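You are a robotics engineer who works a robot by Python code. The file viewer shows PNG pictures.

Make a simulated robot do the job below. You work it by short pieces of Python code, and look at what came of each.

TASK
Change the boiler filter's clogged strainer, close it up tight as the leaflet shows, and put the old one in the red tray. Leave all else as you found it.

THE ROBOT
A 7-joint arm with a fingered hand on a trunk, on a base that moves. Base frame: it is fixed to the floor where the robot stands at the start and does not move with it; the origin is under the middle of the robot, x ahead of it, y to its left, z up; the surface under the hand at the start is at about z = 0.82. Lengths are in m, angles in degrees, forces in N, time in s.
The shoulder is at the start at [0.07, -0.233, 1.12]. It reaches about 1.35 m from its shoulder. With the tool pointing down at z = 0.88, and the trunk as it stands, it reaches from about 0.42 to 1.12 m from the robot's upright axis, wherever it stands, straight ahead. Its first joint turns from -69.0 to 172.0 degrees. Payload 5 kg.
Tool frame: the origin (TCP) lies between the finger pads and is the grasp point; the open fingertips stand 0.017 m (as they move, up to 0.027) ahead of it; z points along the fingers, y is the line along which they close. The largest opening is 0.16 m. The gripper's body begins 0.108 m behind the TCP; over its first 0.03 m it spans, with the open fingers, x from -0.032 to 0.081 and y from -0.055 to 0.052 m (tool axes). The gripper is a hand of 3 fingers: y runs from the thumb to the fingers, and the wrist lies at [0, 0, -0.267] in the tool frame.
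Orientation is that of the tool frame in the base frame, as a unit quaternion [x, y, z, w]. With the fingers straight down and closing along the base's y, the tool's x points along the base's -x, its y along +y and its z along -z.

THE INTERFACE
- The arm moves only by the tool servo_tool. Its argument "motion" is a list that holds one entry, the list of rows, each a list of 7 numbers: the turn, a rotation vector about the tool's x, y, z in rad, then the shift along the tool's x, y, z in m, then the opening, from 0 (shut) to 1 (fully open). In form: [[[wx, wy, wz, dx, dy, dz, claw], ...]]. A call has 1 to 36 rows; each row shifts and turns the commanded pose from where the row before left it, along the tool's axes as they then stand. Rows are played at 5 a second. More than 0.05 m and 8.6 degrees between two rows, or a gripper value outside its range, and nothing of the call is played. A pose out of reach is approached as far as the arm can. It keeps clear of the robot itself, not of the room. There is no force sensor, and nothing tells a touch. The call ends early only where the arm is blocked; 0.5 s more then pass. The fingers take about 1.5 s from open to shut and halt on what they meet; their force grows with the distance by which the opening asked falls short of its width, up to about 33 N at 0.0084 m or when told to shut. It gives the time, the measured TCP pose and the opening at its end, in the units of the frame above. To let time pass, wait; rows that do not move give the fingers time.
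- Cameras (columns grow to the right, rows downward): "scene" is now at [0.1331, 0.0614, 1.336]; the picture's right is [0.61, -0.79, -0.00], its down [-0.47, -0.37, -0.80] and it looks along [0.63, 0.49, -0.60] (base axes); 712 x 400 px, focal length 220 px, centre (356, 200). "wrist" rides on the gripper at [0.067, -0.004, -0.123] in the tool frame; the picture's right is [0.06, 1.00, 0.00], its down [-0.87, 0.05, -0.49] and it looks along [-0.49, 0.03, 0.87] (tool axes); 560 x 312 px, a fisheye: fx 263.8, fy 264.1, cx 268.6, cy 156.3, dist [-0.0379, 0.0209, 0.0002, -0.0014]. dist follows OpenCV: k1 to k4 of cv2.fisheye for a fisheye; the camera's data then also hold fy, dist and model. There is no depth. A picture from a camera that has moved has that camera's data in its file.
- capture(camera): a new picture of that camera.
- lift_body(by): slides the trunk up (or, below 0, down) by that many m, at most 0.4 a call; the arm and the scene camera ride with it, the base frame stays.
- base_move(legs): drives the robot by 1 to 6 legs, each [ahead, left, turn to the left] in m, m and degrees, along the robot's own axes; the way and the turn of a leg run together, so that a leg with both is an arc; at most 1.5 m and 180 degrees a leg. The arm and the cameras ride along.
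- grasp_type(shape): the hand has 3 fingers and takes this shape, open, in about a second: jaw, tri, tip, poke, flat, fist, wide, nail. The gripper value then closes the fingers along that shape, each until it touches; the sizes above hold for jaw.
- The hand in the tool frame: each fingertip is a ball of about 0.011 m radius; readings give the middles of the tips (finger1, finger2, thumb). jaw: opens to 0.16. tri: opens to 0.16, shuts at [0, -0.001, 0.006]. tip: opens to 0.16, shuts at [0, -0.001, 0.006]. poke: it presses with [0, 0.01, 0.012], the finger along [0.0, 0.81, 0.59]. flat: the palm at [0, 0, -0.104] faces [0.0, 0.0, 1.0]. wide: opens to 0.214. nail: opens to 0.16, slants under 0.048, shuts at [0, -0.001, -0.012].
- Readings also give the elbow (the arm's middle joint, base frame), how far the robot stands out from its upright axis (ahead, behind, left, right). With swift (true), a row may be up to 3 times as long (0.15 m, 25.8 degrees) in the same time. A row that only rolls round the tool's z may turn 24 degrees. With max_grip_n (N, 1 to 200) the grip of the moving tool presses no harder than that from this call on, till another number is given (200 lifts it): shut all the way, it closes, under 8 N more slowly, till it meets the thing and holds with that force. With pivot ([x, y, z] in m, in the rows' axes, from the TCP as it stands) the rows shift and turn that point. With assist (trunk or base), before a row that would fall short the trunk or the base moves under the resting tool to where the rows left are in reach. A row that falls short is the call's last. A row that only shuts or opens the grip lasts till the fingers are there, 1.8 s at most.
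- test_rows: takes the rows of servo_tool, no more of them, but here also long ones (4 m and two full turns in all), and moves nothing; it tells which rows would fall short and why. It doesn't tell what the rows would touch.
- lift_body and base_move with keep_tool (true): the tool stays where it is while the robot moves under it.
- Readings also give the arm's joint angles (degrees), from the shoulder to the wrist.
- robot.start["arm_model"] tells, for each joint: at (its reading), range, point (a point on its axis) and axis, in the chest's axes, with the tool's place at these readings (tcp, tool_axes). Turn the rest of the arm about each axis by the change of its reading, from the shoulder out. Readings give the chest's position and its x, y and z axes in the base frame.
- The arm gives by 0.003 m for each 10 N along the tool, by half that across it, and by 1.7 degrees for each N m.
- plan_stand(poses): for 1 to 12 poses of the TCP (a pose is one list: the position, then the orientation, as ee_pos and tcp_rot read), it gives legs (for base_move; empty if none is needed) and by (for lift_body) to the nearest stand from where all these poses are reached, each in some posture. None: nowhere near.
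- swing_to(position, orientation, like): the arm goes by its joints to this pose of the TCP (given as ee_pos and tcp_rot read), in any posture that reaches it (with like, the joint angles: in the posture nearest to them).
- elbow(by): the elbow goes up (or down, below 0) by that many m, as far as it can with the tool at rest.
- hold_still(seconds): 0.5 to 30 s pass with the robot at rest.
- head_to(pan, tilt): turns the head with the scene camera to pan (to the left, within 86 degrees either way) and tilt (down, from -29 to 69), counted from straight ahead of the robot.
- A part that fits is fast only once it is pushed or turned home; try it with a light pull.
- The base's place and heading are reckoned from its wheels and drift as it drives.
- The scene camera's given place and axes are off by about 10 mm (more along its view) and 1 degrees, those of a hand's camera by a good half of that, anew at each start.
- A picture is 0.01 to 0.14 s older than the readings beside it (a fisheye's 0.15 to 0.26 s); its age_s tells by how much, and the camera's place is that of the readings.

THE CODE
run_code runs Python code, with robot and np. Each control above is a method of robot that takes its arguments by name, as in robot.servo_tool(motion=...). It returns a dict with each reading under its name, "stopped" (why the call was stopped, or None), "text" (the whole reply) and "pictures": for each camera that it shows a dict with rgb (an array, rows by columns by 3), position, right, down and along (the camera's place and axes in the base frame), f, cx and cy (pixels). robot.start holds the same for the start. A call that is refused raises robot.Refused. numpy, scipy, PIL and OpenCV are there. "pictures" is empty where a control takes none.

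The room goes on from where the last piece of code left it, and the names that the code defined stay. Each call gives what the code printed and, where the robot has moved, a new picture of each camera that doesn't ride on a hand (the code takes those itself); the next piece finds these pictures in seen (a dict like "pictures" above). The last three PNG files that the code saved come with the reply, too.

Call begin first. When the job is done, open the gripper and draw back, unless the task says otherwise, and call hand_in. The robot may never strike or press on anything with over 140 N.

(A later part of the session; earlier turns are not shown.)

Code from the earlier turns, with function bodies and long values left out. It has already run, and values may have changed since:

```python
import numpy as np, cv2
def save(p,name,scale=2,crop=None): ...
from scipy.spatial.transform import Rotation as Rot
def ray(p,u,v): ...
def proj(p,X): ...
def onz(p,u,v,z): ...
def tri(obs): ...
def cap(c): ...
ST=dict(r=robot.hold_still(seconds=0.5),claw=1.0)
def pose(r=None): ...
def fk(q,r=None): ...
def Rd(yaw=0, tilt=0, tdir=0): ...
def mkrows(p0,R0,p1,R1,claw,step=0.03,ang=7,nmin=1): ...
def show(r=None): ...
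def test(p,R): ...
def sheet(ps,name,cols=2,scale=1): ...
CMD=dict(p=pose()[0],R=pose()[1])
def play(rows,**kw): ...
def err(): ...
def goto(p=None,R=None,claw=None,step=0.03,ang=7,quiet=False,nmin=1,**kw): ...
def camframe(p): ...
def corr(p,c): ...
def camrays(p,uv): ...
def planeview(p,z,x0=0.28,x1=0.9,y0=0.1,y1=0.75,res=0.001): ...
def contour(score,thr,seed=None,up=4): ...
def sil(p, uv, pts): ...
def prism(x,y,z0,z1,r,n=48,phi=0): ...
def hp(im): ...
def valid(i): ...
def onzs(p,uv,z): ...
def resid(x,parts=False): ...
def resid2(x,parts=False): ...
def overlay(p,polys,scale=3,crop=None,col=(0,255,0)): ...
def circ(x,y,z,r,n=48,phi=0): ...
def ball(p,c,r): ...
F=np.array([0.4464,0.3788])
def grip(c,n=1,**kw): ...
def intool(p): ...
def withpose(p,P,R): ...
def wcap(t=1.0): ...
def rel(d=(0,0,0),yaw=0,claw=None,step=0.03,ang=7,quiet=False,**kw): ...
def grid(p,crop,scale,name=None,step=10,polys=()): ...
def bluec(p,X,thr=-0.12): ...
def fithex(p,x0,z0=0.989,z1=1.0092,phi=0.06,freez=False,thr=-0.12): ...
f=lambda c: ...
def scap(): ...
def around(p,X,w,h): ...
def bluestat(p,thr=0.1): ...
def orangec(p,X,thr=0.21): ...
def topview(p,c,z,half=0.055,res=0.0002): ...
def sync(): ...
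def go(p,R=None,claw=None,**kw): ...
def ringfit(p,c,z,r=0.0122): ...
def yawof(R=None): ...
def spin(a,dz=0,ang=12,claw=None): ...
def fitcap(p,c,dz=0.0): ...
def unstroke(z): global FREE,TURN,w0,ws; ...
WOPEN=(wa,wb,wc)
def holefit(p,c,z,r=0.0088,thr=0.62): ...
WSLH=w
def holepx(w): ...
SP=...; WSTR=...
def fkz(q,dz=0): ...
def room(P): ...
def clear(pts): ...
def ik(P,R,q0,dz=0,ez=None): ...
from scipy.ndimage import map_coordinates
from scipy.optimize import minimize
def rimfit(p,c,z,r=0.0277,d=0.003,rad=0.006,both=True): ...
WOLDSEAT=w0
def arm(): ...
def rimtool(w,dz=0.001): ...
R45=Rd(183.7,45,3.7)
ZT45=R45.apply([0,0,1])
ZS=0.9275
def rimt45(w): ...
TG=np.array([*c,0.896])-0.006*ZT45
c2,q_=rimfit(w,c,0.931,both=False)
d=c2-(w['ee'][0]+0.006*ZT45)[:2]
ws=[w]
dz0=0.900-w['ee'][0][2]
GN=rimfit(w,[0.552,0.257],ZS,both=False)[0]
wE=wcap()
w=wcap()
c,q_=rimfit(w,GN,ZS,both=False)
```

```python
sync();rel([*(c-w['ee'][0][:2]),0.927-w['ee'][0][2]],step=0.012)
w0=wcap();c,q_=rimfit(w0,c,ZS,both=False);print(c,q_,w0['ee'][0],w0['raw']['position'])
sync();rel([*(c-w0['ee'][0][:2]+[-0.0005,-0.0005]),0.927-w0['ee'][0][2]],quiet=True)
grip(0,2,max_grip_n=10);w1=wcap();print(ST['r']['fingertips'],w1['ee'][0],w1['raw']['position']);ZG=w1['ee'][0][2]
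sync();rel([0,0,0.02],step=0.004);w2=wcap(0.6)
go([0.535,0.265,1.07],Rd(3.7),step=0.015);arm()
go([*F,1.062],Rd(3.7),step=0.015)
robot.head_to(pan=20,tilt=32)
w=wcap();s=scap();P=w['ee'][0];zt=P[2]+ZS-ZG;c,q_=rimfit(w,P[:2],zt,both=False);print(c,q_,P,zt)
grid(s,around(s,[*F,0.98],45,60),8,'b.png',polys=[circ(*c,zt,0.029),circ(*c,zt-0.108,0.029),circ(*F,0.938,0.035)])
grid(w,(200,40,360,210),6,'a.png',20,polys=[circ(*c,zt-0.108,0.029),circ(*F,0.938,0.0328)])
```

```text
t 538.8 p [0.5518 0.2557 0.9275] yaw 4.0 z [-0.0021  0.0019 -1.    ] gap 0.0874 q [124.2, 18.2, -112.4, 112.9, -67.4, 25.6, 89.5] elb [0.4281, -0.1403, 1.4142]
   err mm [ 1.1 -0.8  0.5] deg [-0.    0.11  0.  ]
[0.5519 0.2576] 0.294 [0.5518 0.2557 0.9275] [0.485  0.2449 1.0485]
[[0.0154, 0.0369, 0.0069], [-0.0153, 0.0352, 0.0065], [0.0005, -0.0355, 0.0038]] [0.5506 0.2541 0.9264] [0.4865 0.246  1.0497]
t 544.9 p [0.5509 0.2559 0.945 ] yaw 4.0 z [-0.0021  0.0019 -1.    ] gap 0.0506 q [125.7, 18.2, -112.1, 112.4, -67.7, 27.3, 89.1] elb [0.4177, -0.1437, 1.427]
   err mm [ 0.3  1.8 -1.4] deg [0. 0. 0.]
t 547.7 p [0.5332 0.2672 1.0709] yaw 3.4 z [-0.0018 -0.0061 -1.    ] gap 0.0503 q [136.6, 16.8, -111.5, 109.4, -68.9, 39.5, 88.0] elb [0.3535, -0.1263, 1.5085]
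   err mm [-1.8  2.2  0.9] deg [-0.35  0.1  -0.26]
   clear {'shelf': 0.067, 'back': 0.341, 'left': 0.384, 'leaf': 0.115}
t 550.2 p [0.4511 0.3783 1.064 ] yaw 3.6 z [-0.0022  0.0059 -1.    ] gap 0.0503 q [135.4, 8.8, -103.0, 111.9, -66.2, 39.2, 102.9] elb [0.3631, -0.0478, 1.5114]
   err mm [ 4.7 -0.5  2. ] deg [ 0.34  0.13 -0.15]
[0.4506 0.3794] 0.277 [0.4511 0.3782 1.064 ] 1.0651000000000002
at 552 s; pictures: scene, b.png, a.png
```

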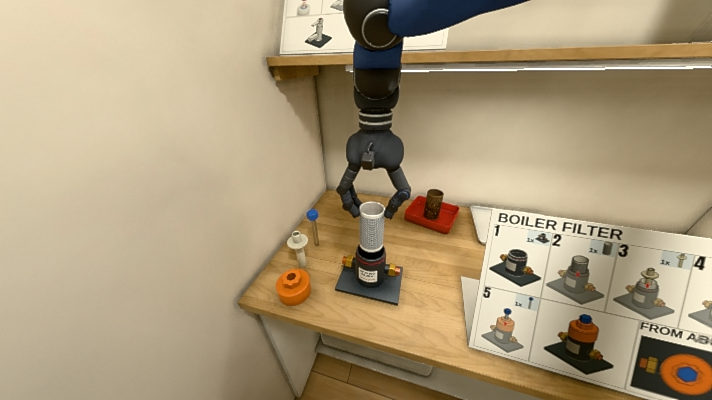

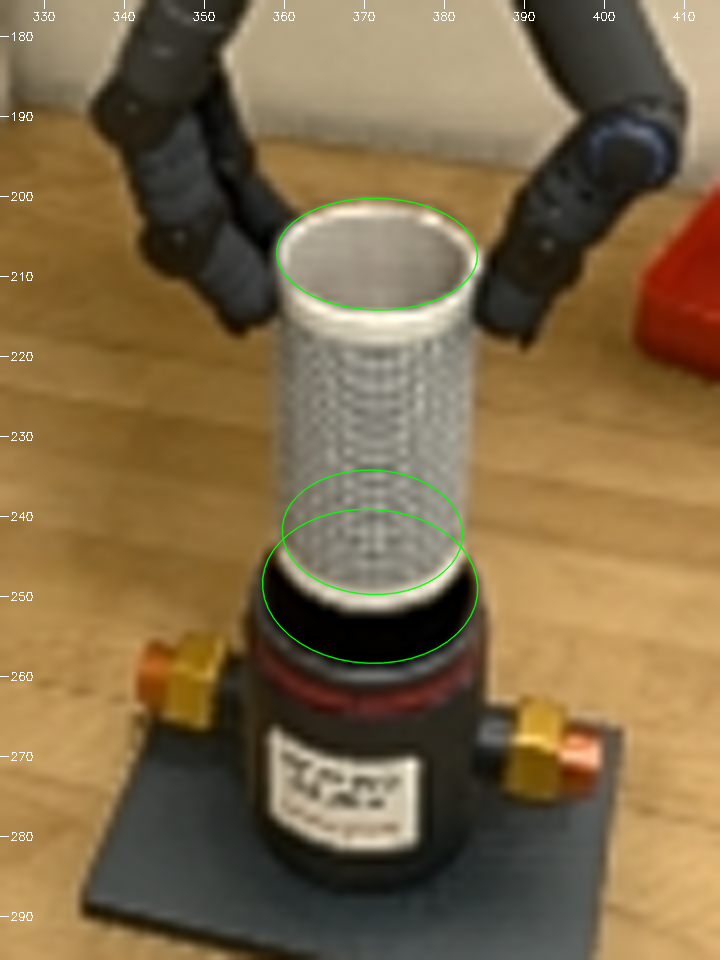

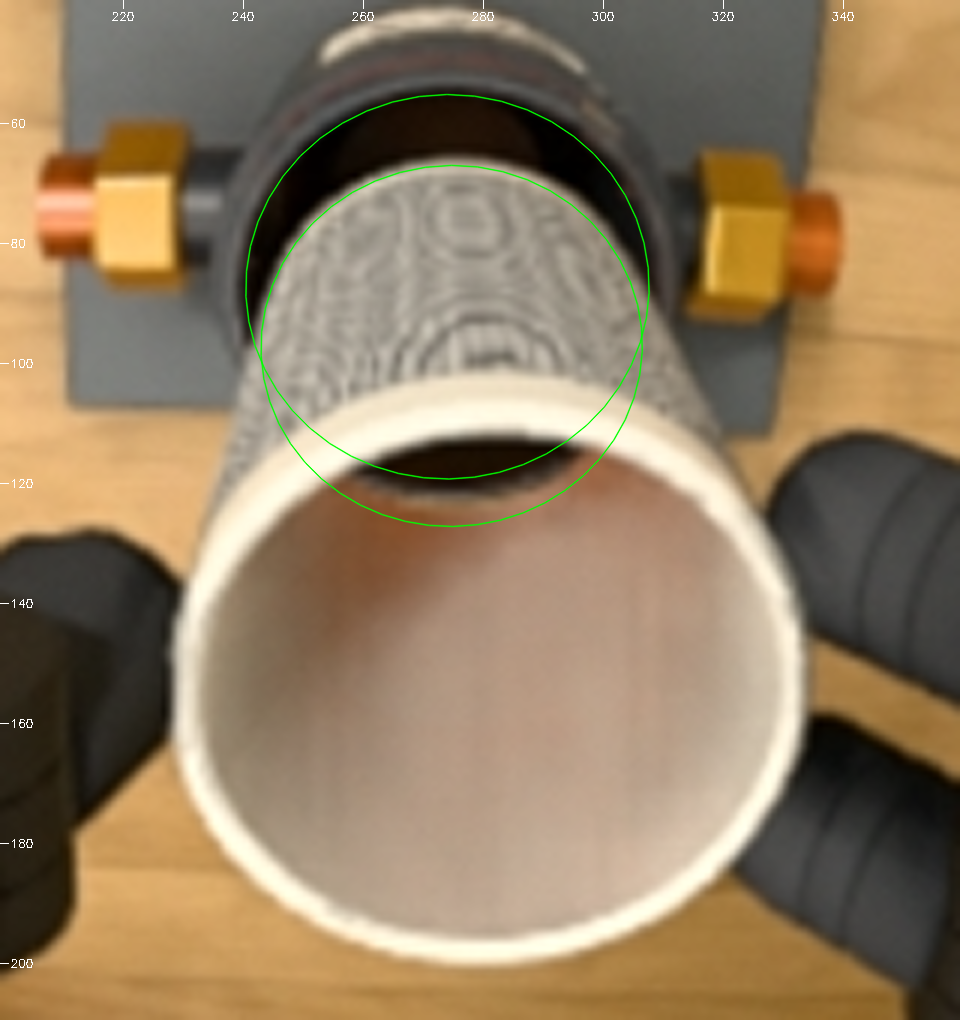

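```python
OFFZ=ZS-ZG
sync();rel([-0.0036,-0.0005,-0.012],step=0.004);w=wcap();P=w['ee'][0];c,q_=rimfit(w,P[:2],P[2]+OFFZ,both=False);print(c,P)
grid(w,(200,40,360,210),6,'a.png',20,polys=[circ(*c,P[2]+OFFZ-0.108,0.029),circ(*F,0.938,0.0328)])
```

```text
t 553.4 p [0.4463 0.377  1.051 ] yaw 3.6 z [-0.0042  0.0059 -1.    ] gap 0.049 q [134.5, 8.9, -102.9, 113.0, -65.8, 37.9, 103.8] elb [0.373, -0.0506, 1.5076]
   err mm [-1.2 -0.7 -1. ] deg [-0.    0.11  0.  ]
[0.4456 0.3778] [0.446  0.3766 1.0512]
at 554 s; pictures: scene, a.png
```

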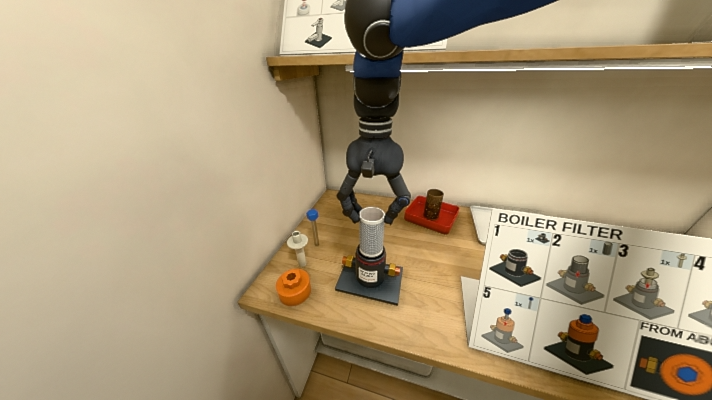

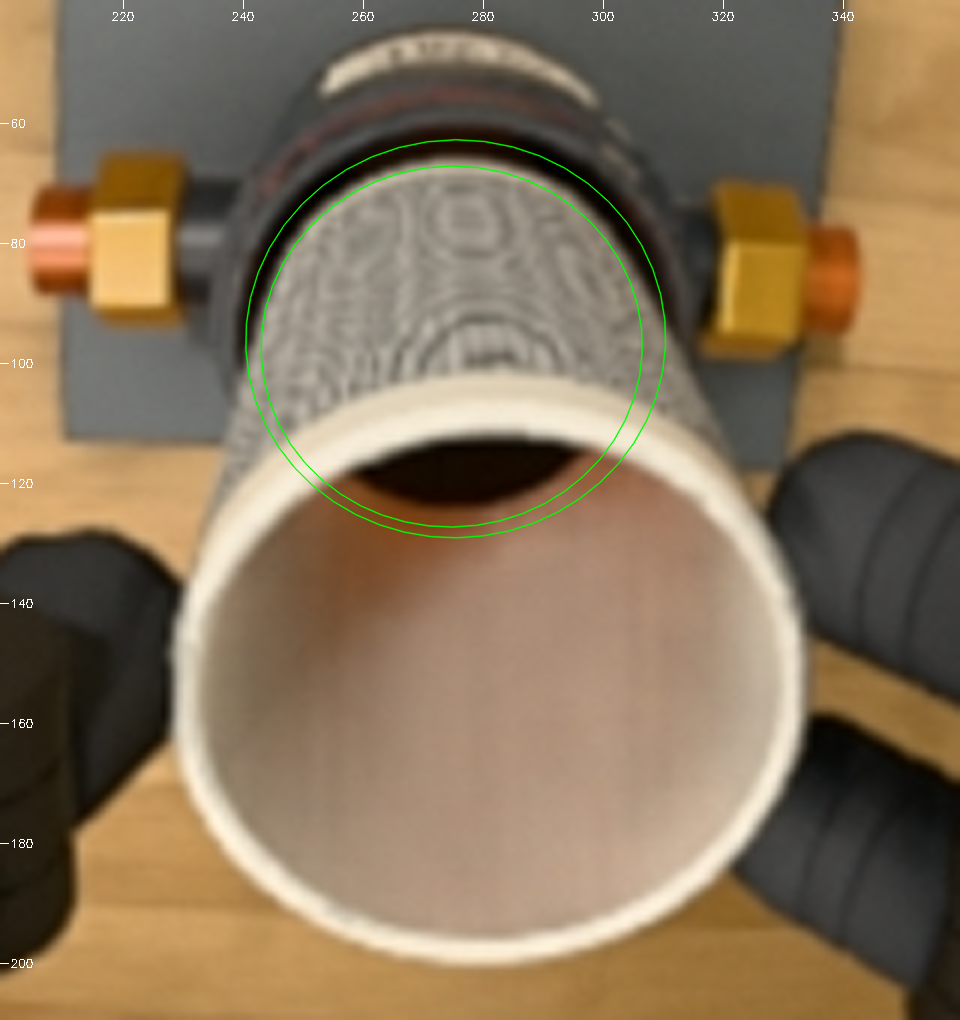

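```python
def rimtool(w,dz=0.001):
    P,R=w['ee'];c,q_=rimfit(w,P[:2],P[2]+dz,both=False);return (R.inv().apply([*(c-P[:2]),dz])*1000).round(2)
rel([0.0004,0.0003,-0.018],step=0.003);w=wcap(0.6);ws=[w];print(w['ee'][0],rimtool(w))
rel([0,0,-0.04],step=0.005);w=wcap(0.6);ws.append(w);print(w['ee'][0],rimtool(w))
rel([0,0,0.966-w['ee'][0][2]],step=0.004);w=wcap(0.6);ws.append(w);print(w['ee'][0],rimtool(w))
sheet([p['rgb'][40:240,170:390] for p in ws],'a.png',3,2.3)
```

```text
t 556.2 p [0.4453 0.3766 1.033 ] yaw 3.6 z [-0.0022  0.0059 -1.    ] gap 0.049 q [133.1, 8.8, -103.1, 114.0, -65.4, 36.1, 104.7] elb [0.3835, -0.0495, 1.495]
   err mm [-2.6 -1.4 -1. ] deg [ 0.  0. -0.]
[0.4452 0.3766 1.0332] [ 0.26  1.28 -0.99]
t 559.2 p [0.4463 0.377  0.9932] yaw 3.6 z [-0.0042  0.0059 -1.    ] gap 0.0507 q [130.6, 8.2, -104.5, 115.5, -63.9, 32.4, 106.2] elb [0.3953, -0.0428, 1.4787]
   err mm [-1.6 -1.  -0.8] deg [-0.    0.11  0.  ]
[0.446  0.377  0.9935] [ 0.22  1.61 -0.99]
t 561.5 p [0.4458 0.3773 0.9655] yaw 3.6 z [-0.0042  0.0059 -1.    ] gap 0.0507 q [128.5, 7.8, -105.3, 116.3, -63.4, 29.7, 106.9] elb [0.4128, -0.0411, 1.4614]
   err mm [-2.1 -0.7 -1. ] deg [-0.    0.11  0.  ]
[0.4458 0.3775 0.9657] [ 0.12  1.59 -0.99]
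at 562 s; pictures: scene, a.png
```

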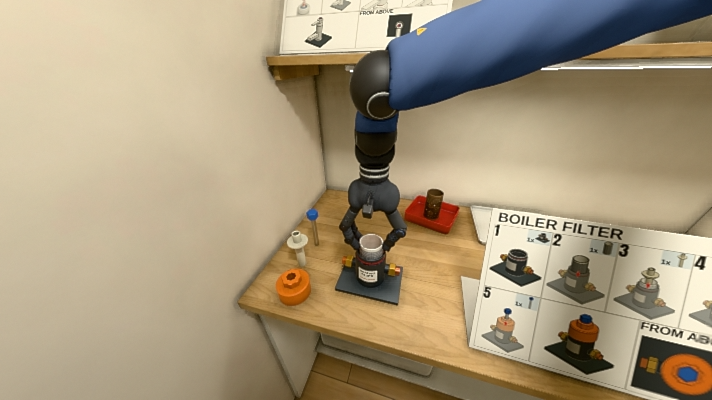

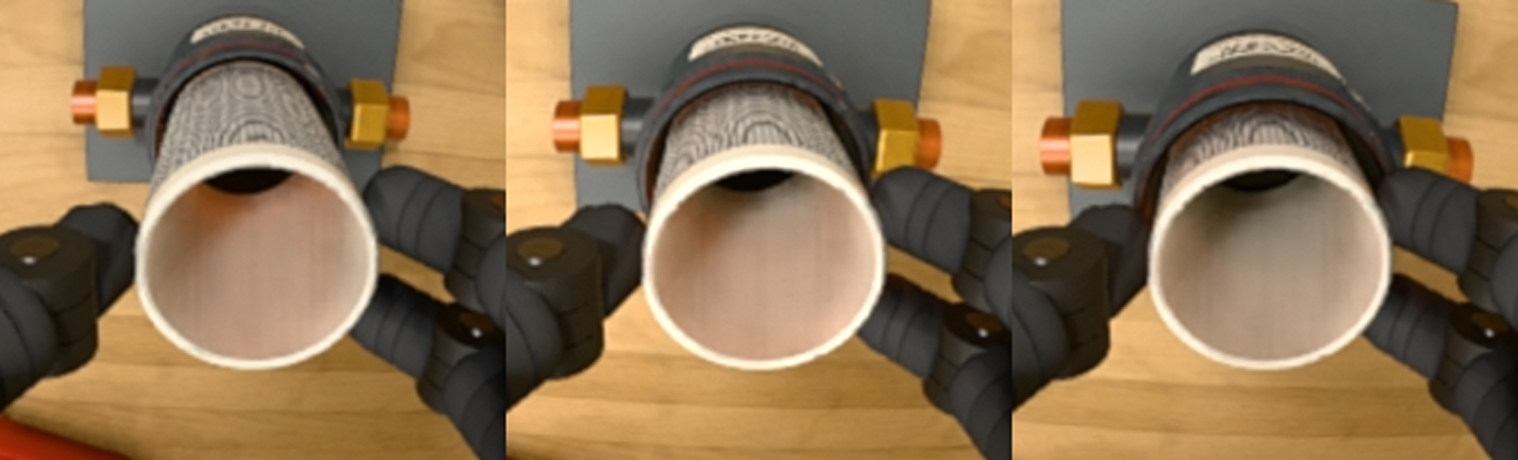

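```python
sync();ws=[]
for dz in(-0.006,-0.002,-0.002,-0.002):
    rel([0,0,dz],step=0.0015,quiet=True);w=wcap(0.6);ws.append(w);print(round(CMD['p'][2],4),w['ee'][0],w['raw']['position'][2],rimtool(w))
sheet([p['rgb'][40:240,170:390] for p in ws[-2:]+[WOLDSEAT]],'a.png',3,2.3)
```

```text
0.9597 [0.4461 0.3779 0.9589] 1.0818 [-0.03  1.66 -0.99]
0.9577 [0.4466 0.3779 0.9584] 1.0807 [-0.15  1.68 -0.99]
0.9557 [0.4469 0.3776 0.9573] 1.0804 [-0.43  1.21 -0.98]
0.9537 [0.4469 0.3778 0.957 ] 1.0798 [-0.52  1.09 -0.98]
at 568 s; pictures: scene, a.png
```

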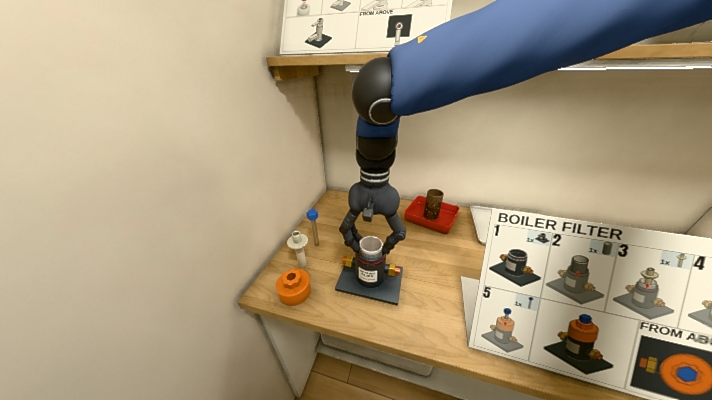

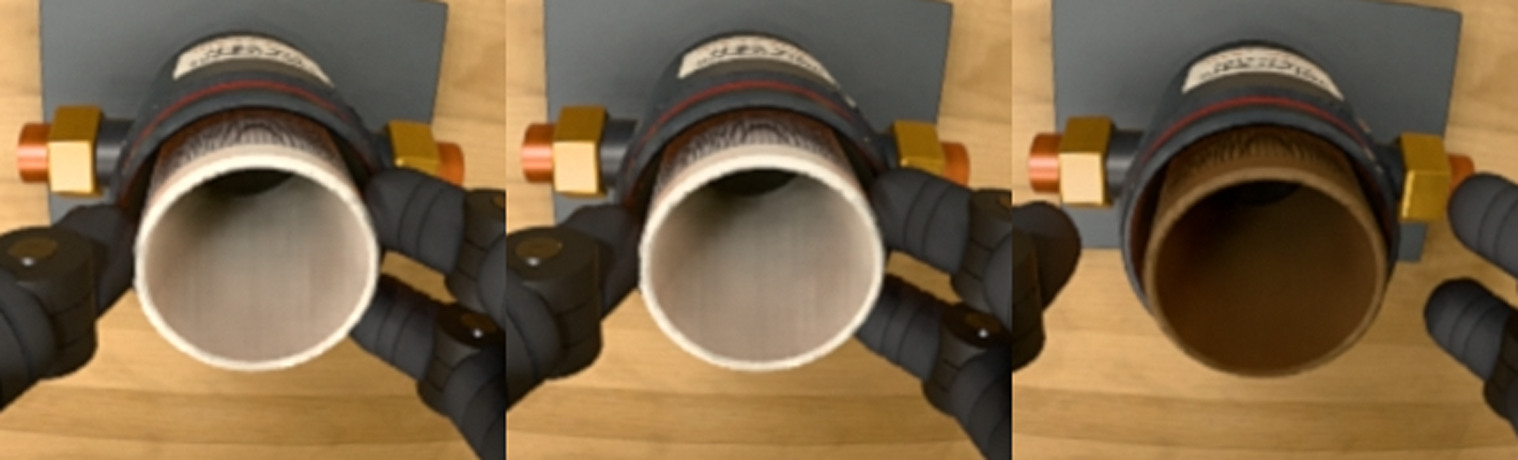

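```python
rel([0,0,0.0025],quiet=True)
play([[0,0,0,0,0,0,c] for c in(0.3,0.35,0.4,0.45,0.5,0.55,0.55)]);w=wcap(0.8);print(rimfit(w,F,0.957,both=False),w['ee'][0])
rel([0,0,0.08],step=0.015)
wa2=wcap();print(rimfit(wa2,F,0.957,both=False))
go([0.35,0.375,1.04],Rd(3.7,20),0.6);go([0.35,0.375,0.97],Rd(3.7,20));wb2=wcap()
a=grid(wb2,(200,130,340,260),5,None,polys=[circ(*F,0.957,0.029),circ(*F,0.938,0.037)])
b=grid(WOPEN[1],(200,130,340,260),5,None,polys=[circ(*F,0.957,0.029),circ(*F,0.938,0.037)])
save(np.hstack([a,b]),'a.png',1)
go([0.35,0.375,1.05],Rd(3.7,20))
```

```text
(array([0.4447, 0.3784]), np.float64(0.288)) [0.4455 0.3765 0.9556]
t 573.5 p [0.4479 0.3766 1.0366] yaw 3.7 z [-0.0022  0.0059 -1.    ] gap 0.0877 q [133.5, 8.9, -103.3, 113.6, -65.3, 36.6, 104.4] elb [0.3785, -0.0502, 1.4992]
   err mm [ 2.1 -0.9  0.4] deg [ 0.   -0.    0.12]
(array([0.4452, 0.3787]), np.float64(0.293))
t 575.8 p [0.3466 0.376  1.0386] yaw 4.4 z [ 0.3486 -0.0034 -0.9373] gap 0.0945 q [141.5, 4.1, -94.4, 131.7, -67.2, 21.5, 126.8] elb [0.3196, -0.0064, 1.5588]
   err mm [-3.4  1.  -1.4] deg [-0.32 -0.4   0.32]
t 576.8 p [0.3531 0.3744 0.9696] yaw 3.5 z [ 0.3371 -0.0003 -0.9415] gap 0.0946 q [137.0, 1.2, -98.5, 134.0, -65.5, 14.0, 130.5] elb [0.3546, 0.024, 1.5286]
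   err mm [ 3.1 -0.6 -0.4] deg [ 0.13  0.3  -0.42]
t 578.8 p [0.3464 0.3757 1.0491] yaw 3.9 z [ 0.3412 -0.0031 -0.94  ] gap 0.0946 q [142.3, 4.8, -93.9, 131.1, -67.2, 23.2, 126.2] elb [0.3132, -0.0074, 1.5617]
   err mm [-3.6  0.7 -0.9] deg [-0.14  0.05 -0.12]
at 579 s; pictures: scene, a.png
```

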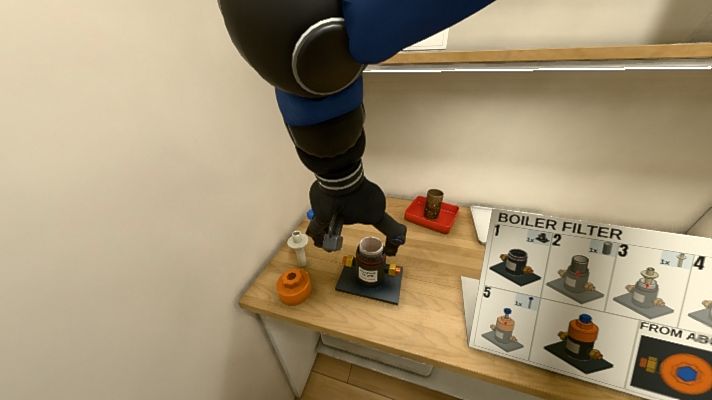

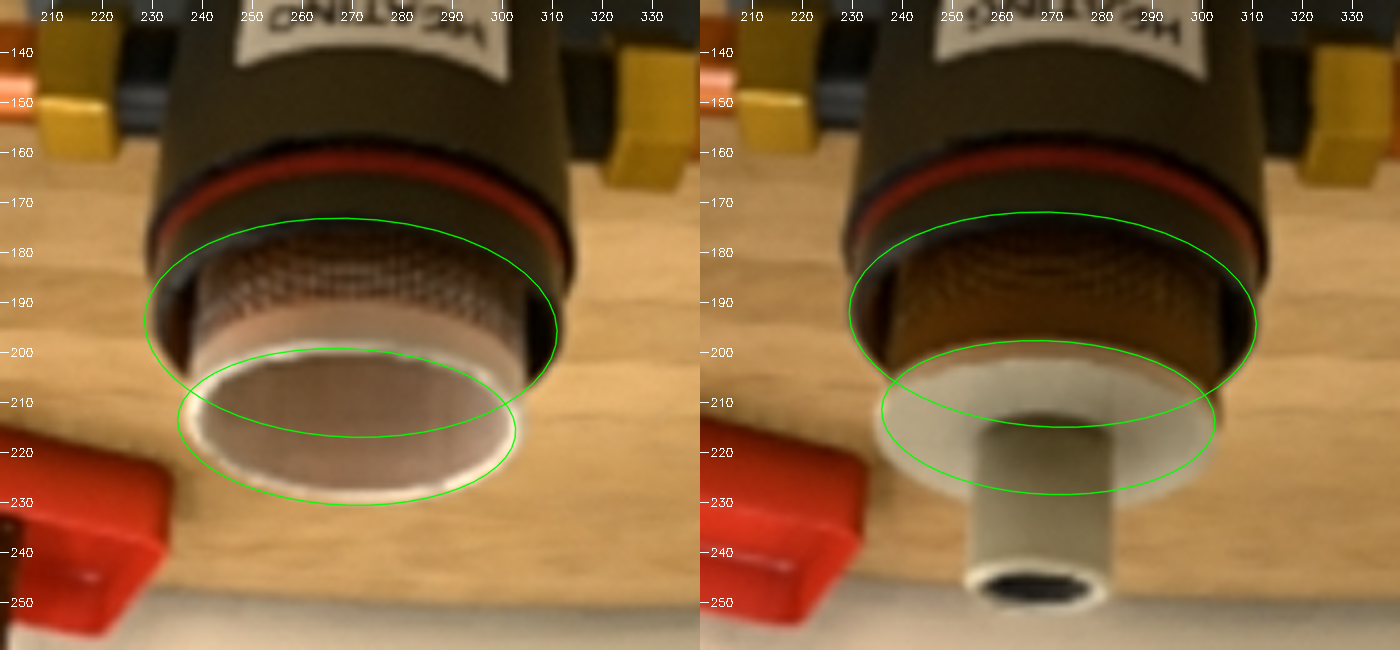

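```python
go([0.42,0.45,1.05],Rd(3.7),0.3,step=0.025)
go([*SP,1.03],Rd(3.7),step=0.025)
go([*SP,0.985],Rd(3.7),step=0.015);w=wcap();c=holefit(w,SP,0.9485);print(c,w['ee'][0])
sync();rel([*(c[:2]-w['ee'][0][:2]-[0,0.002]),0.9455-w['ee'][0][2]],step=0.008)
w0=wcap();c=holefit(w0,c[:2],0.9485);print(c,w0['ee'][0],holepx(w0),w0['raw']['position'])
save(w0,'a.png',3,(150,40,410,240))
```

```text
t 580.8 p [0.421  0.4488 1.0504] yaw 4.0 z [ 0.0019  0.0021 -1.    ] gap 0.0494 q [134.6, 2.0, -100.3, 109.1, -65.2, 38.7, 107.8] elb [0.3723, 0.0184, 1.5073]
   err mm [ 1.  -1.2  0.4] deg [ 0.12 -0.11  0.31]
t 582.9 p [0.4334 0.5954 1.0292] yaw 3.4 z [ 0.006   0.0002 -1.    ] gap 0.0494 q [132.9, -13.0, -101.4, 92.2, -65.3, 40.1, 106.6] elb [0.3661, 0.1646, 1.4811]
   err mm [ 1.8  4.  -0.8] deg [ 0.01 -0.34 -0.26]
t 584.0 p [0.432  0.5891 0.9866] yaw 3.9 z [-0.0059 -0.0042 -1.    ] gap 0.0494 q [129.9, -13.2, -102.6, 94.4, -63.8, 36.9, 107.9] elb [0.3856, 0.1628, 1.4579]
   err mm [ 0.4 -2.3  1.6] deg [-0.24  0.34  0.2 ]
[0.4324 0.5912 0.0087] [0.4323 0.5892 0.9866]
t 586.6 p [0.4334 0.5911 0.9464] yaw 3.9 z [-0.0059 -0.0042 -1.    ] gap 0.0494 q [127.3, -13.8, -104.0, 95.4, -62.5, 33.8, 109.1] elb [0.3991, 0.1713, 1.4378]
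   err mm [1.  1.9 0.9] deg [0. 0. 0.]
[0.4322 0.5926 0.0086] [0.4334 0.591  0.9467] (array([ 1.8 ,  1.55, -2.99]), np.float64(8.47)) [0.3659 0.5812 1.0686]
at 588 s; pictures: scene, a.png
```

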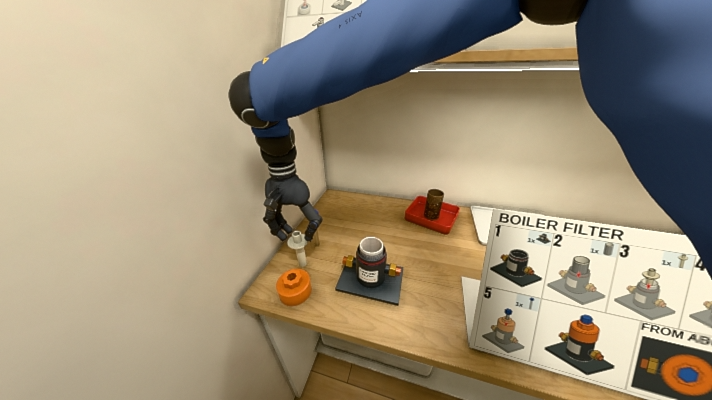

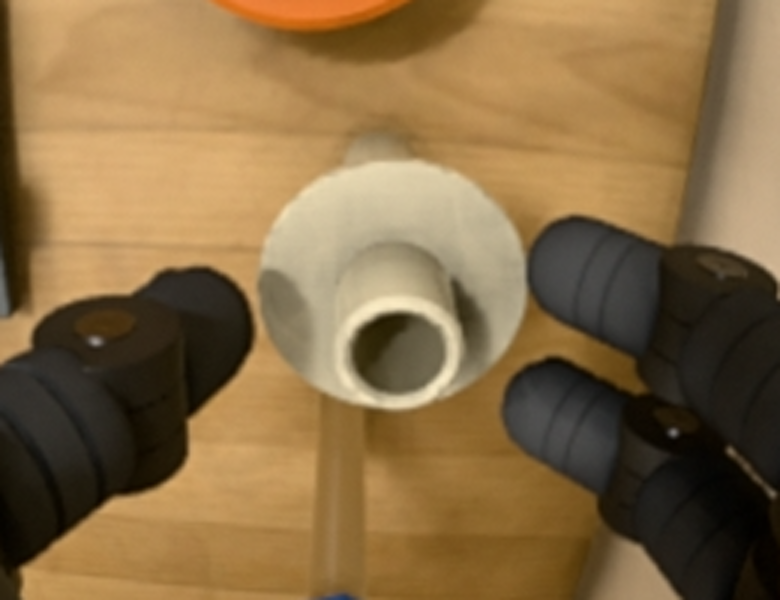

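```python
sync();rel([-0.0012,-0.0007,-0.001],quiet=True)
play([[0,0,0,0,0,0,c] for c in(0.25,0.2,0.17,0.14,0.11,0.08,0.05,0.0,0.0)],max_grip_n=7)
grip(0,1,max_grip_n=12);w1=wcap();print(holepx(w1),ST['r']['fingertips'],w1['ee'][0]);ZG=w1['ee'][0][2]
sync();rel([0,0,0.02],step=0.004);w2=wcap(0.6);print(holepx(w2))
rel([0,0,0.15],step=0.018)
go([*F,1.105],Rd(3.7),step=0.02)
w=wcap();s=scap();P=w['ee'][0];c=holefit(w,P[:2]+[0,0.002],P[2]+0.003);print(c,P,holepx(w))
SC=np.array([0.445,0.3786])
grid(s,around(s,[*F,1.0],45,70),8,'b.png',polys=[circ(*c[:2],P[2]+0.003,0.0117),circ(*c[:2],P[2]-0.126,0.0117),circ(*SC,0.957,0.0277)])
grid(w,(200,40,360,210),6,'a.png',20,polys=[circ(*c[:2],P[2]-0.126,0.0117),circ(*SC,0.957,0.0277)])
```

```text
(array([-1.29,  3.44, -3.02]), np.float64(8.06)) [[0.0148, 0.013, 0.0036], [-0.0152, 0.0207, 0.0055], [-0.0004, -0.0157, 0.0035]] [0.4309 0.5889 0.9444]
t 595.9 p [0.4304 0.5897 0.9634] yaw 3.9 z [-0.0059 -0.0042 -1.    ] gap 0.0157 q [128.8, -13.5, -103.4, 95.4, -62.7, 35.3, 109.0] elb [0.3896, 0.1692, 1.4504]
   err mm [-0.5  0.8 -1. ] deg [0. 0. 0.]
(array([-1.23,  3.38, -3.02]), np.float64(8.01))
t 599.0 p [0.4325 0.5867 1.116 ] yaw 3.8 z [-0.0059 -0.0042 -1.    ] gap 0.0153 q [138.9, -11.8, -100.1, 88.3, -68.8, 48.3, 101.1] elb [0.3285, 0.1486, 1.5262]
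   err mm [ 1.6 -2.2  1.6] deg [-0.   -0.   -0.11]
t 601.7 p [0.4436 0.3815 1.1042] yaw 4.0 z [-0.0021  0.0019 -1.    ] gap 0.0144 q [138.4, 8.9, -101.9, 110.1, -67.6, 43.3, 101.0] elb [0.3436, -0.048, 1.5343]
   err mm [-2.8  2.7 -0.8] deg [0.11 0.12 0.31]
[0.4435 0.3834 0.0082] [0.4425 0.3795 1.1034] (array([-1.31,  3.81, -2.97]), np.float64(8.31))
at 603 s; pictures: scene, b.png, a.png
```

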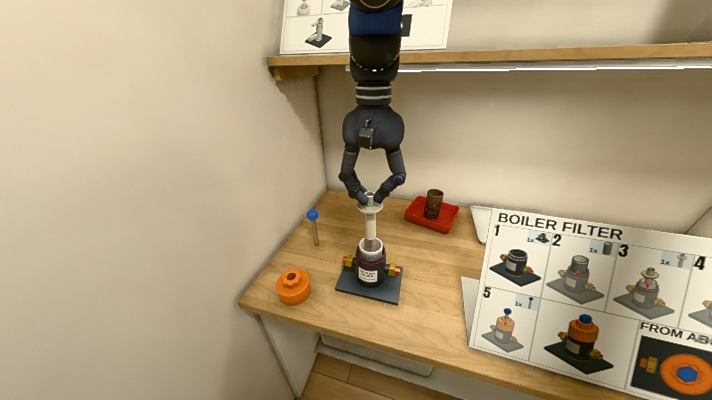

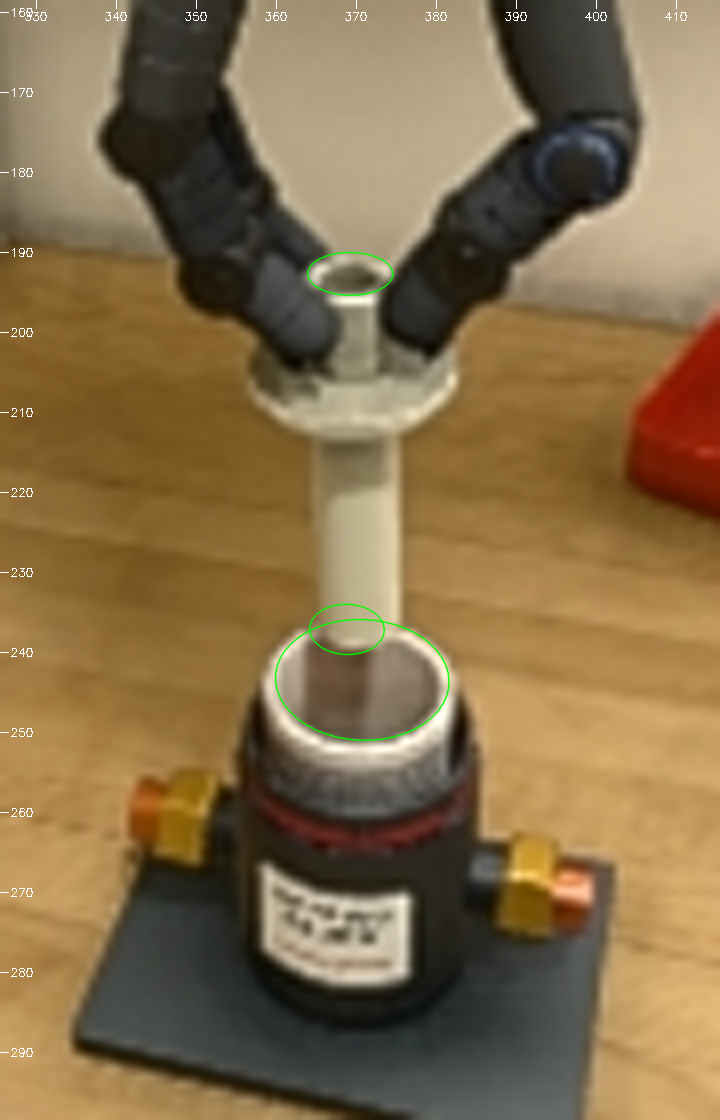

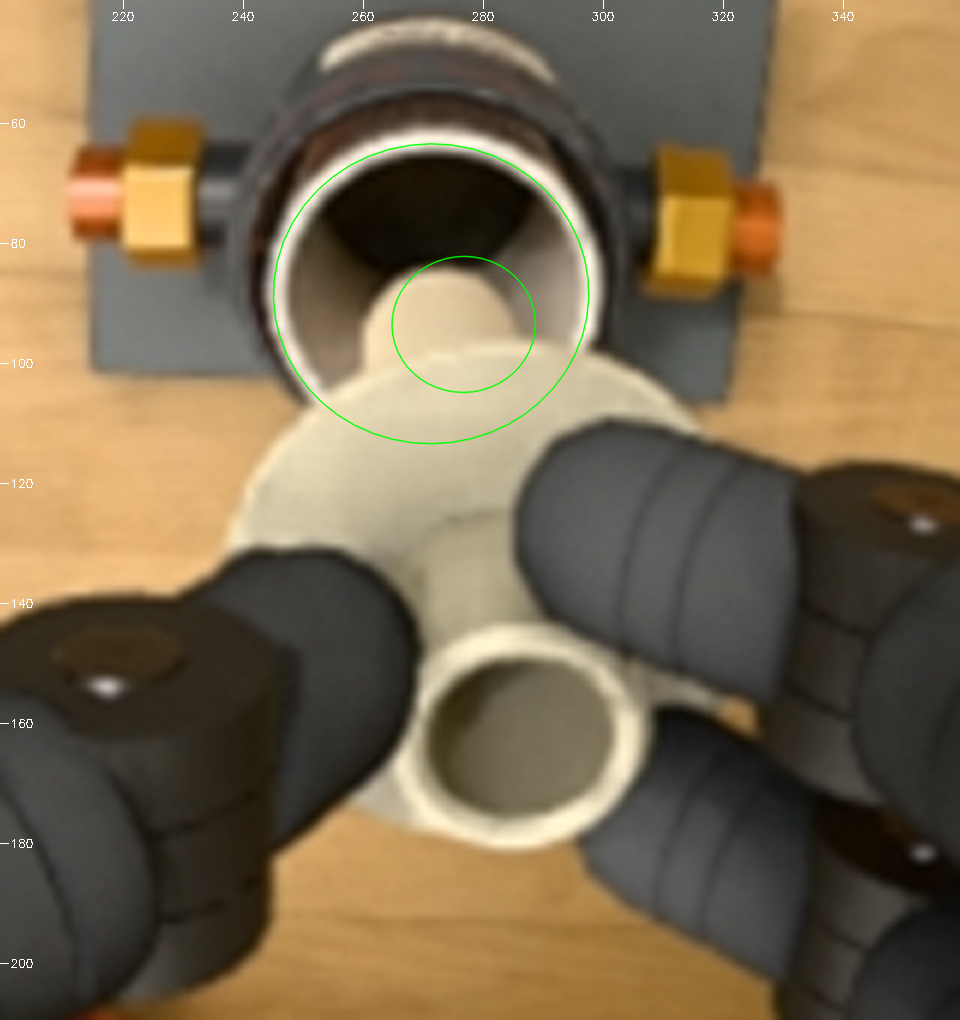

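```python
def bodyfit(p,c=F,z=0.938,span=75):
    g=np.log(cv2.GaussianBlur(p['rgb'].astype(np.float32).mean(2),(0,0),0.5)+8)
    d=p['position'][:2]-c;a0=np.arctan2(d[1],d[0]);a=a0+np.radians(np.linspace(-span,span,70))
    def I(x,r):
        uv=proj(p,np.c_[x[0]+r*np.cos(a),x[1]+r*np.sin(a),np.full(len(a),z)]);return map_coordinates(g,[uv[:,1],uv[:,0]],order=1,mode='nearest')
    sc=lambda x:-np.mean(np.tanh((I(x,0.0340)-I(x,0.0322))/0.8))
    t=np.arange(-0.003,0.0031,0.0005);best=min(((sc([c[0]+u,c[1]+v]),c[0]+u,c[1]+v) for u in t for v in t))
    b=np.array(best[1:])*1000
    s=minimize(lambda x:sc(x/1000),b,method='Nelder-Mead',options=dict(xatol=0.02,fatol=1e-5,initial_simplex=b+np.array([[0,0],[.3,0],[0,.3]])))
    return s.x/1000,round(-s.fun,2)
for p in(WOPEN[0],WOPEN[2],WSTR,wE,wa2,w): print(bodyfit(p))
sync();goto([F[0]-0.001,F[1]-0.0038,1.10],Rot.from_rotvec(np.radians([1.8,0.6,0]))*CMD['R'])
rel([0,0,-0.06],step=0.008);w=wcap();P=w['ee'][0];c=holefit(w,P[:2]+[0,0.003],P[2]+0.002);print(c,P,bodyfit(w))
grid(w,(200,40,360,210),6,'b.png',20,polys=[circ(*c[:2],P[2]-0.126,0.0117),circ(*F,0.938,0.033)])
rel([0,0,0.996-P[2]],step=0.006);w=wcap();P=w['ee'][0];c=holefit(w,P[:2]+[0,0.003],P[2]+0.002);b=bodyfit(w);print(c,P,b)
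grid(w,(200,40,360,210),6,'a.png',20,polys=[circ(*c[:2],P[2]+0.002,c[2]),circ(*c[:2],P[2]+0.002-0.027,0.0297),circ(*b[0],0.938,0.033)])
```

```text
(array([0.4441, 0.3781]), np.float64(0.73))
(array([0.4463, 0.3767]), np.float64(0.78))
(array([0.4449, 0.3792]), np.float64(0.79))
(array([0.4461, 0.3794]), np.float64(0.89))
(array([0.4445, 0.3791]), np.float64(0.63))
(array([0.4434, 0.3789]), np.float64(0.53))
t 603.5 p [0.4463 0.3745 1.1018] yaw 3.6 z [-0.0071  0.0338 -0.9994] gap 0.015 q [137.3, 10.8, -101.5, 111.1, -66.7, 42.2, 101.7] elb [0.3552, -0.0669, 1.5257]
   err mm [ 0.9 -0.5  1.8] deg [-0.21 -0.08 -0.46]
t 605.6 p [0.4449 0.3751 1.042 ] yaw 3.6 z [-0.0111  0.0357 -0.9993] gap 0.015 q [133.3, 10.3, -102.7, 114.3, -64.5, 36.5, 104.7] elb [0.3789, -0.0618, 1.5003]
   err mm [-0.5  0.1  2. ] deg [-0.11  0.16 -0.45]
[0.4466 0.3788 0.0084] [0.4448 0.3747 1.0418] (array([0.4438, 0.3796]), np.float64(0.64))
t 609.2 p [0.4465 0.3756 0.9938] yaw 3.7 z [-0.0092  0.0377 -0.9992] gap 0.0154 q [130.1, 9.6, -104.2, 116.1, -62.9, 31.9, 106.3] elb [0.4, -0.0586, 1.4718]
   err mm [ 1.1  0.6 -0.4] deg [ 0.01  0.04 -0.34]
[0.4483 0.3789 0.0084] [0.4464 0.3755 0.9937] (array([0.4445, 0.3794]), np.float64(0.72))
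at 610 s; pictures: scene, b.png, a.png
```

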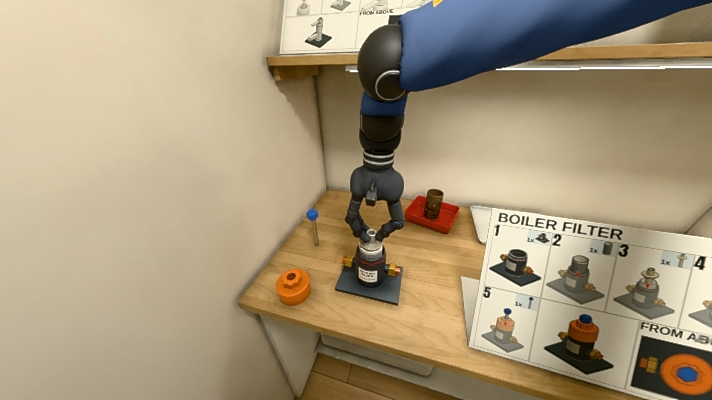

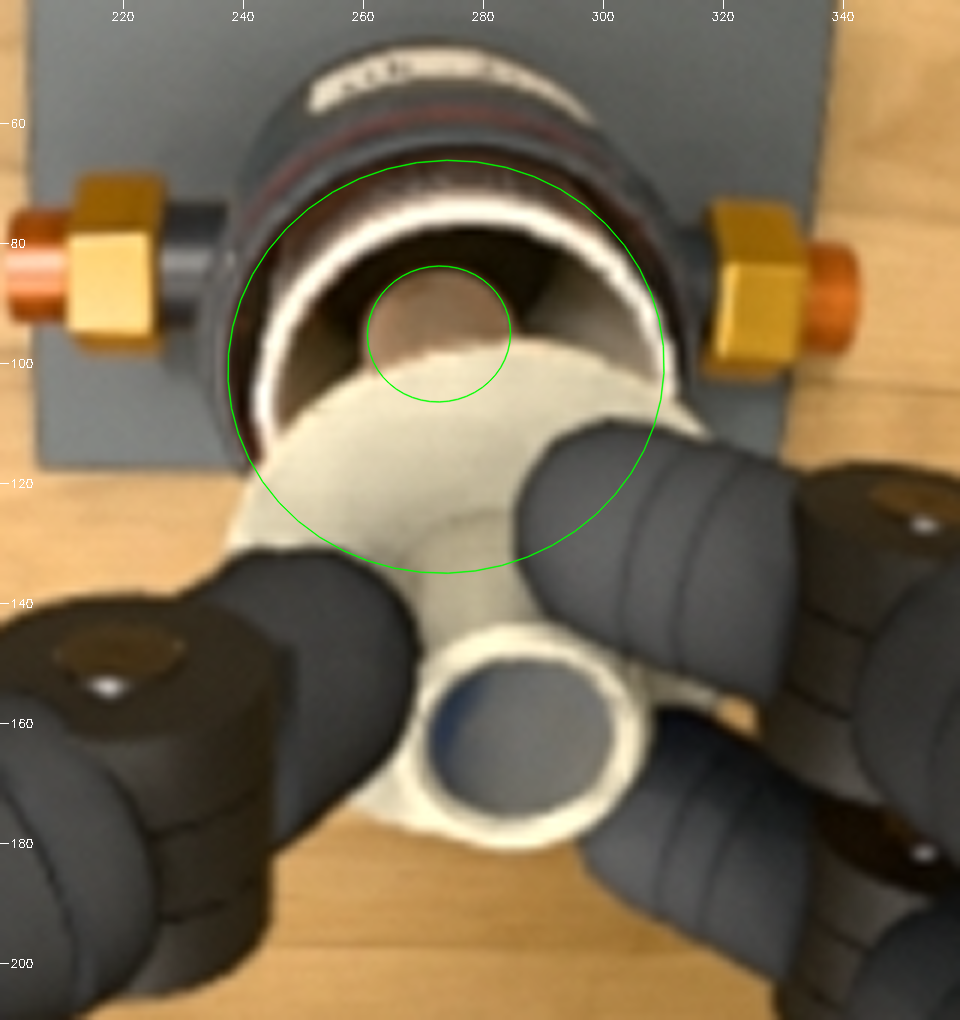

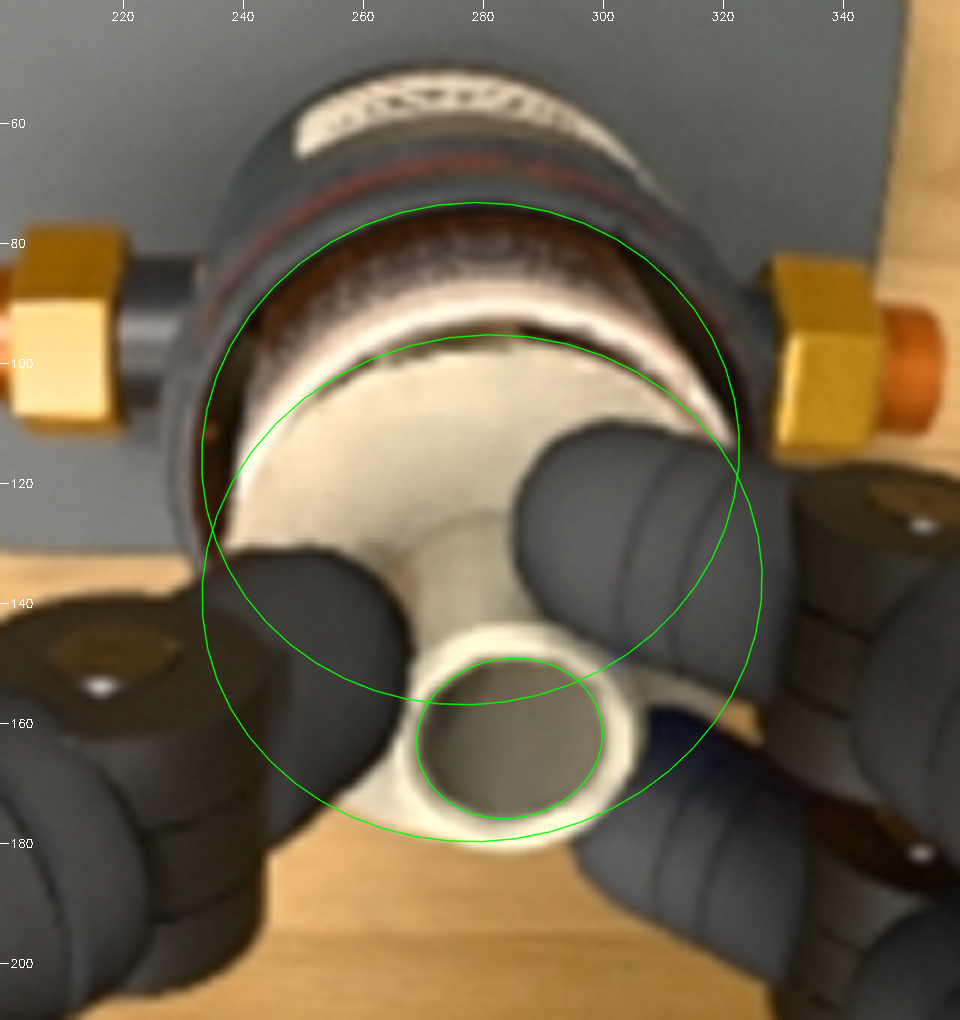

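```python
sheet([p['rgb'][85:195,225:335] for p in(WSLH,w0,w1,w)],'a.png',2,6)
s=scap();grid(s,around(s,[*F,0.96],30,30),14,'b.png',polys=[circ(*c[:2],P[2]+0.002,0.0117),circ(*c[:2],P[2]+0.002-0.027,0.0297),circ(*F,0.938,0.035)])
```

```text
at 610 s; pictures: a.png, b.png
```

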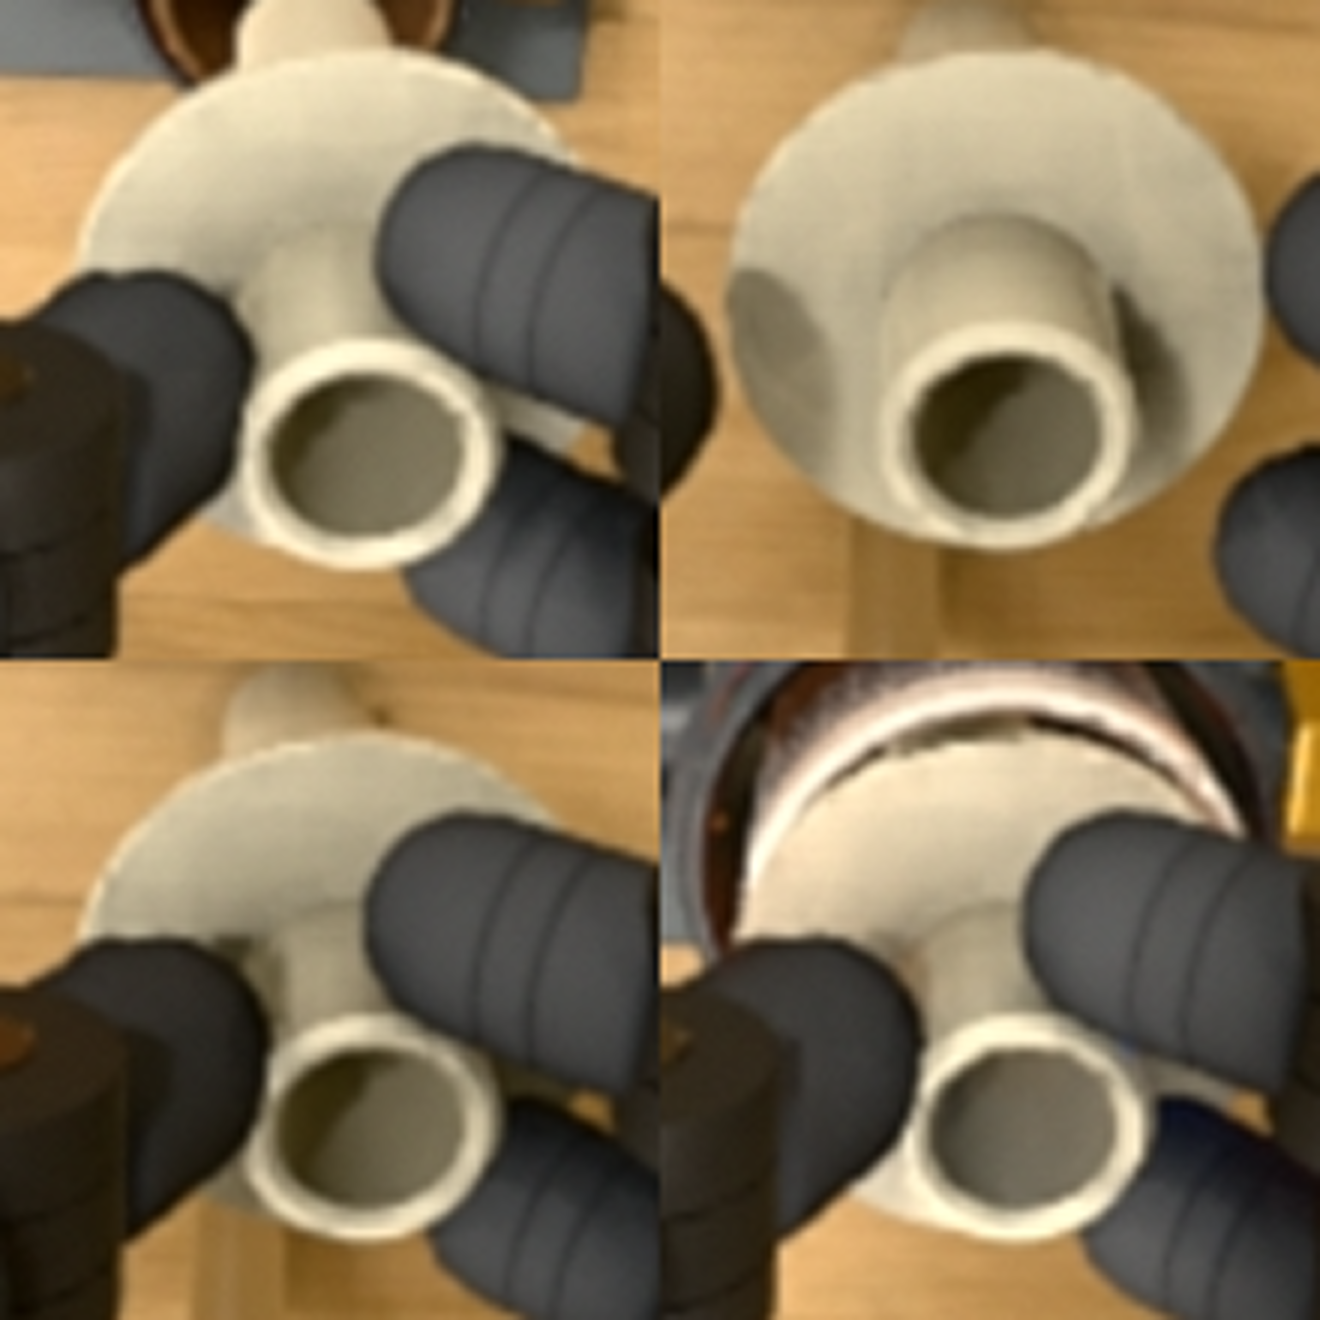

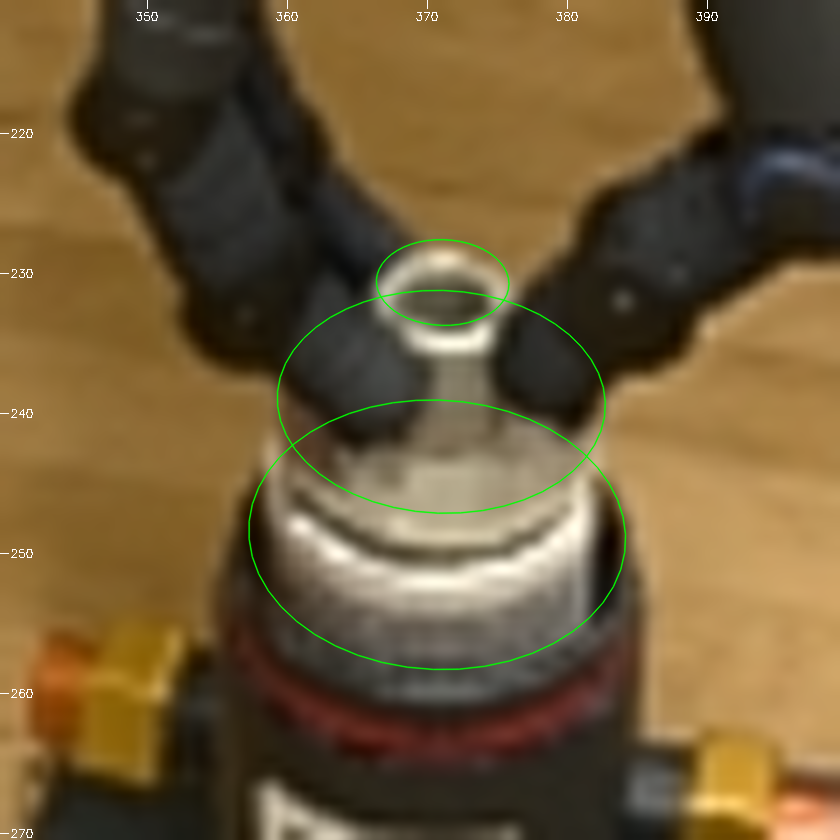

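```python
sync();rel([-0.0025,0.0004,-0.003],step=0.0015);w=wcap();P=w['ee'][0];c=holefit(w,P[:2]+[0,0.003],P[2]+0.002);b=bodyfit(w);print(c,P,b)
ws=[w];grip(0,1,max_grip_n=7)
for dz in(-0.002,-0.002,-0.002):
    rel([0,0,dz],step=0.001,quiet=True);w=wcap(0.6);ws.append(w);P=w['ee'][0];print(round(CMD['p'][2],4),P,w['raw']['position'][2],holefit(w,P[:2]+[0,0.003],P[2]+0.002),bodyfit(w))
sheet([p['rgb'][65:195,220:340] for p in ws],'a.png',2,5)
```

```text
t 611.3 p [0.4419 0.3756 0.9916] yaw 3.8 z [-0.0093  0.0377 -0.9992] gap 0.0155 q [129.9, 9.6, -104.0, 116.6, -62.9, 31.6, 106.8] elb [0.4012, -0.0576, 1.4709]
   err mm [-2.  -0.3  0.9] deg [ 0.   -0.    0.11]
[0.4451 0.3784 0.0084] [0.4432 0.375  0.9916] (array([0.4441, 0.3786]), np.float64(0.73))
0.9887 [0.4425 0.3736 0.9898] 1.1123 [0.4441 0.3765 0.0084] (array([0.4436, 0.3779]), np.float64(0.72))
0.9867 [0.4433 0.3758 0.9901] 1.1113 [0.4451 0.379  0.0085] (array([0.4445, 0.3797]), np.float64(0.67))
0.9847 [0.4432 0.3749 0.9887] 1.1108 [0.4454 0.3788 0.0085] (array([0.4443, 0.3791]), np.float64(0.7))
at 618 s; pictures: scene, a.png
```

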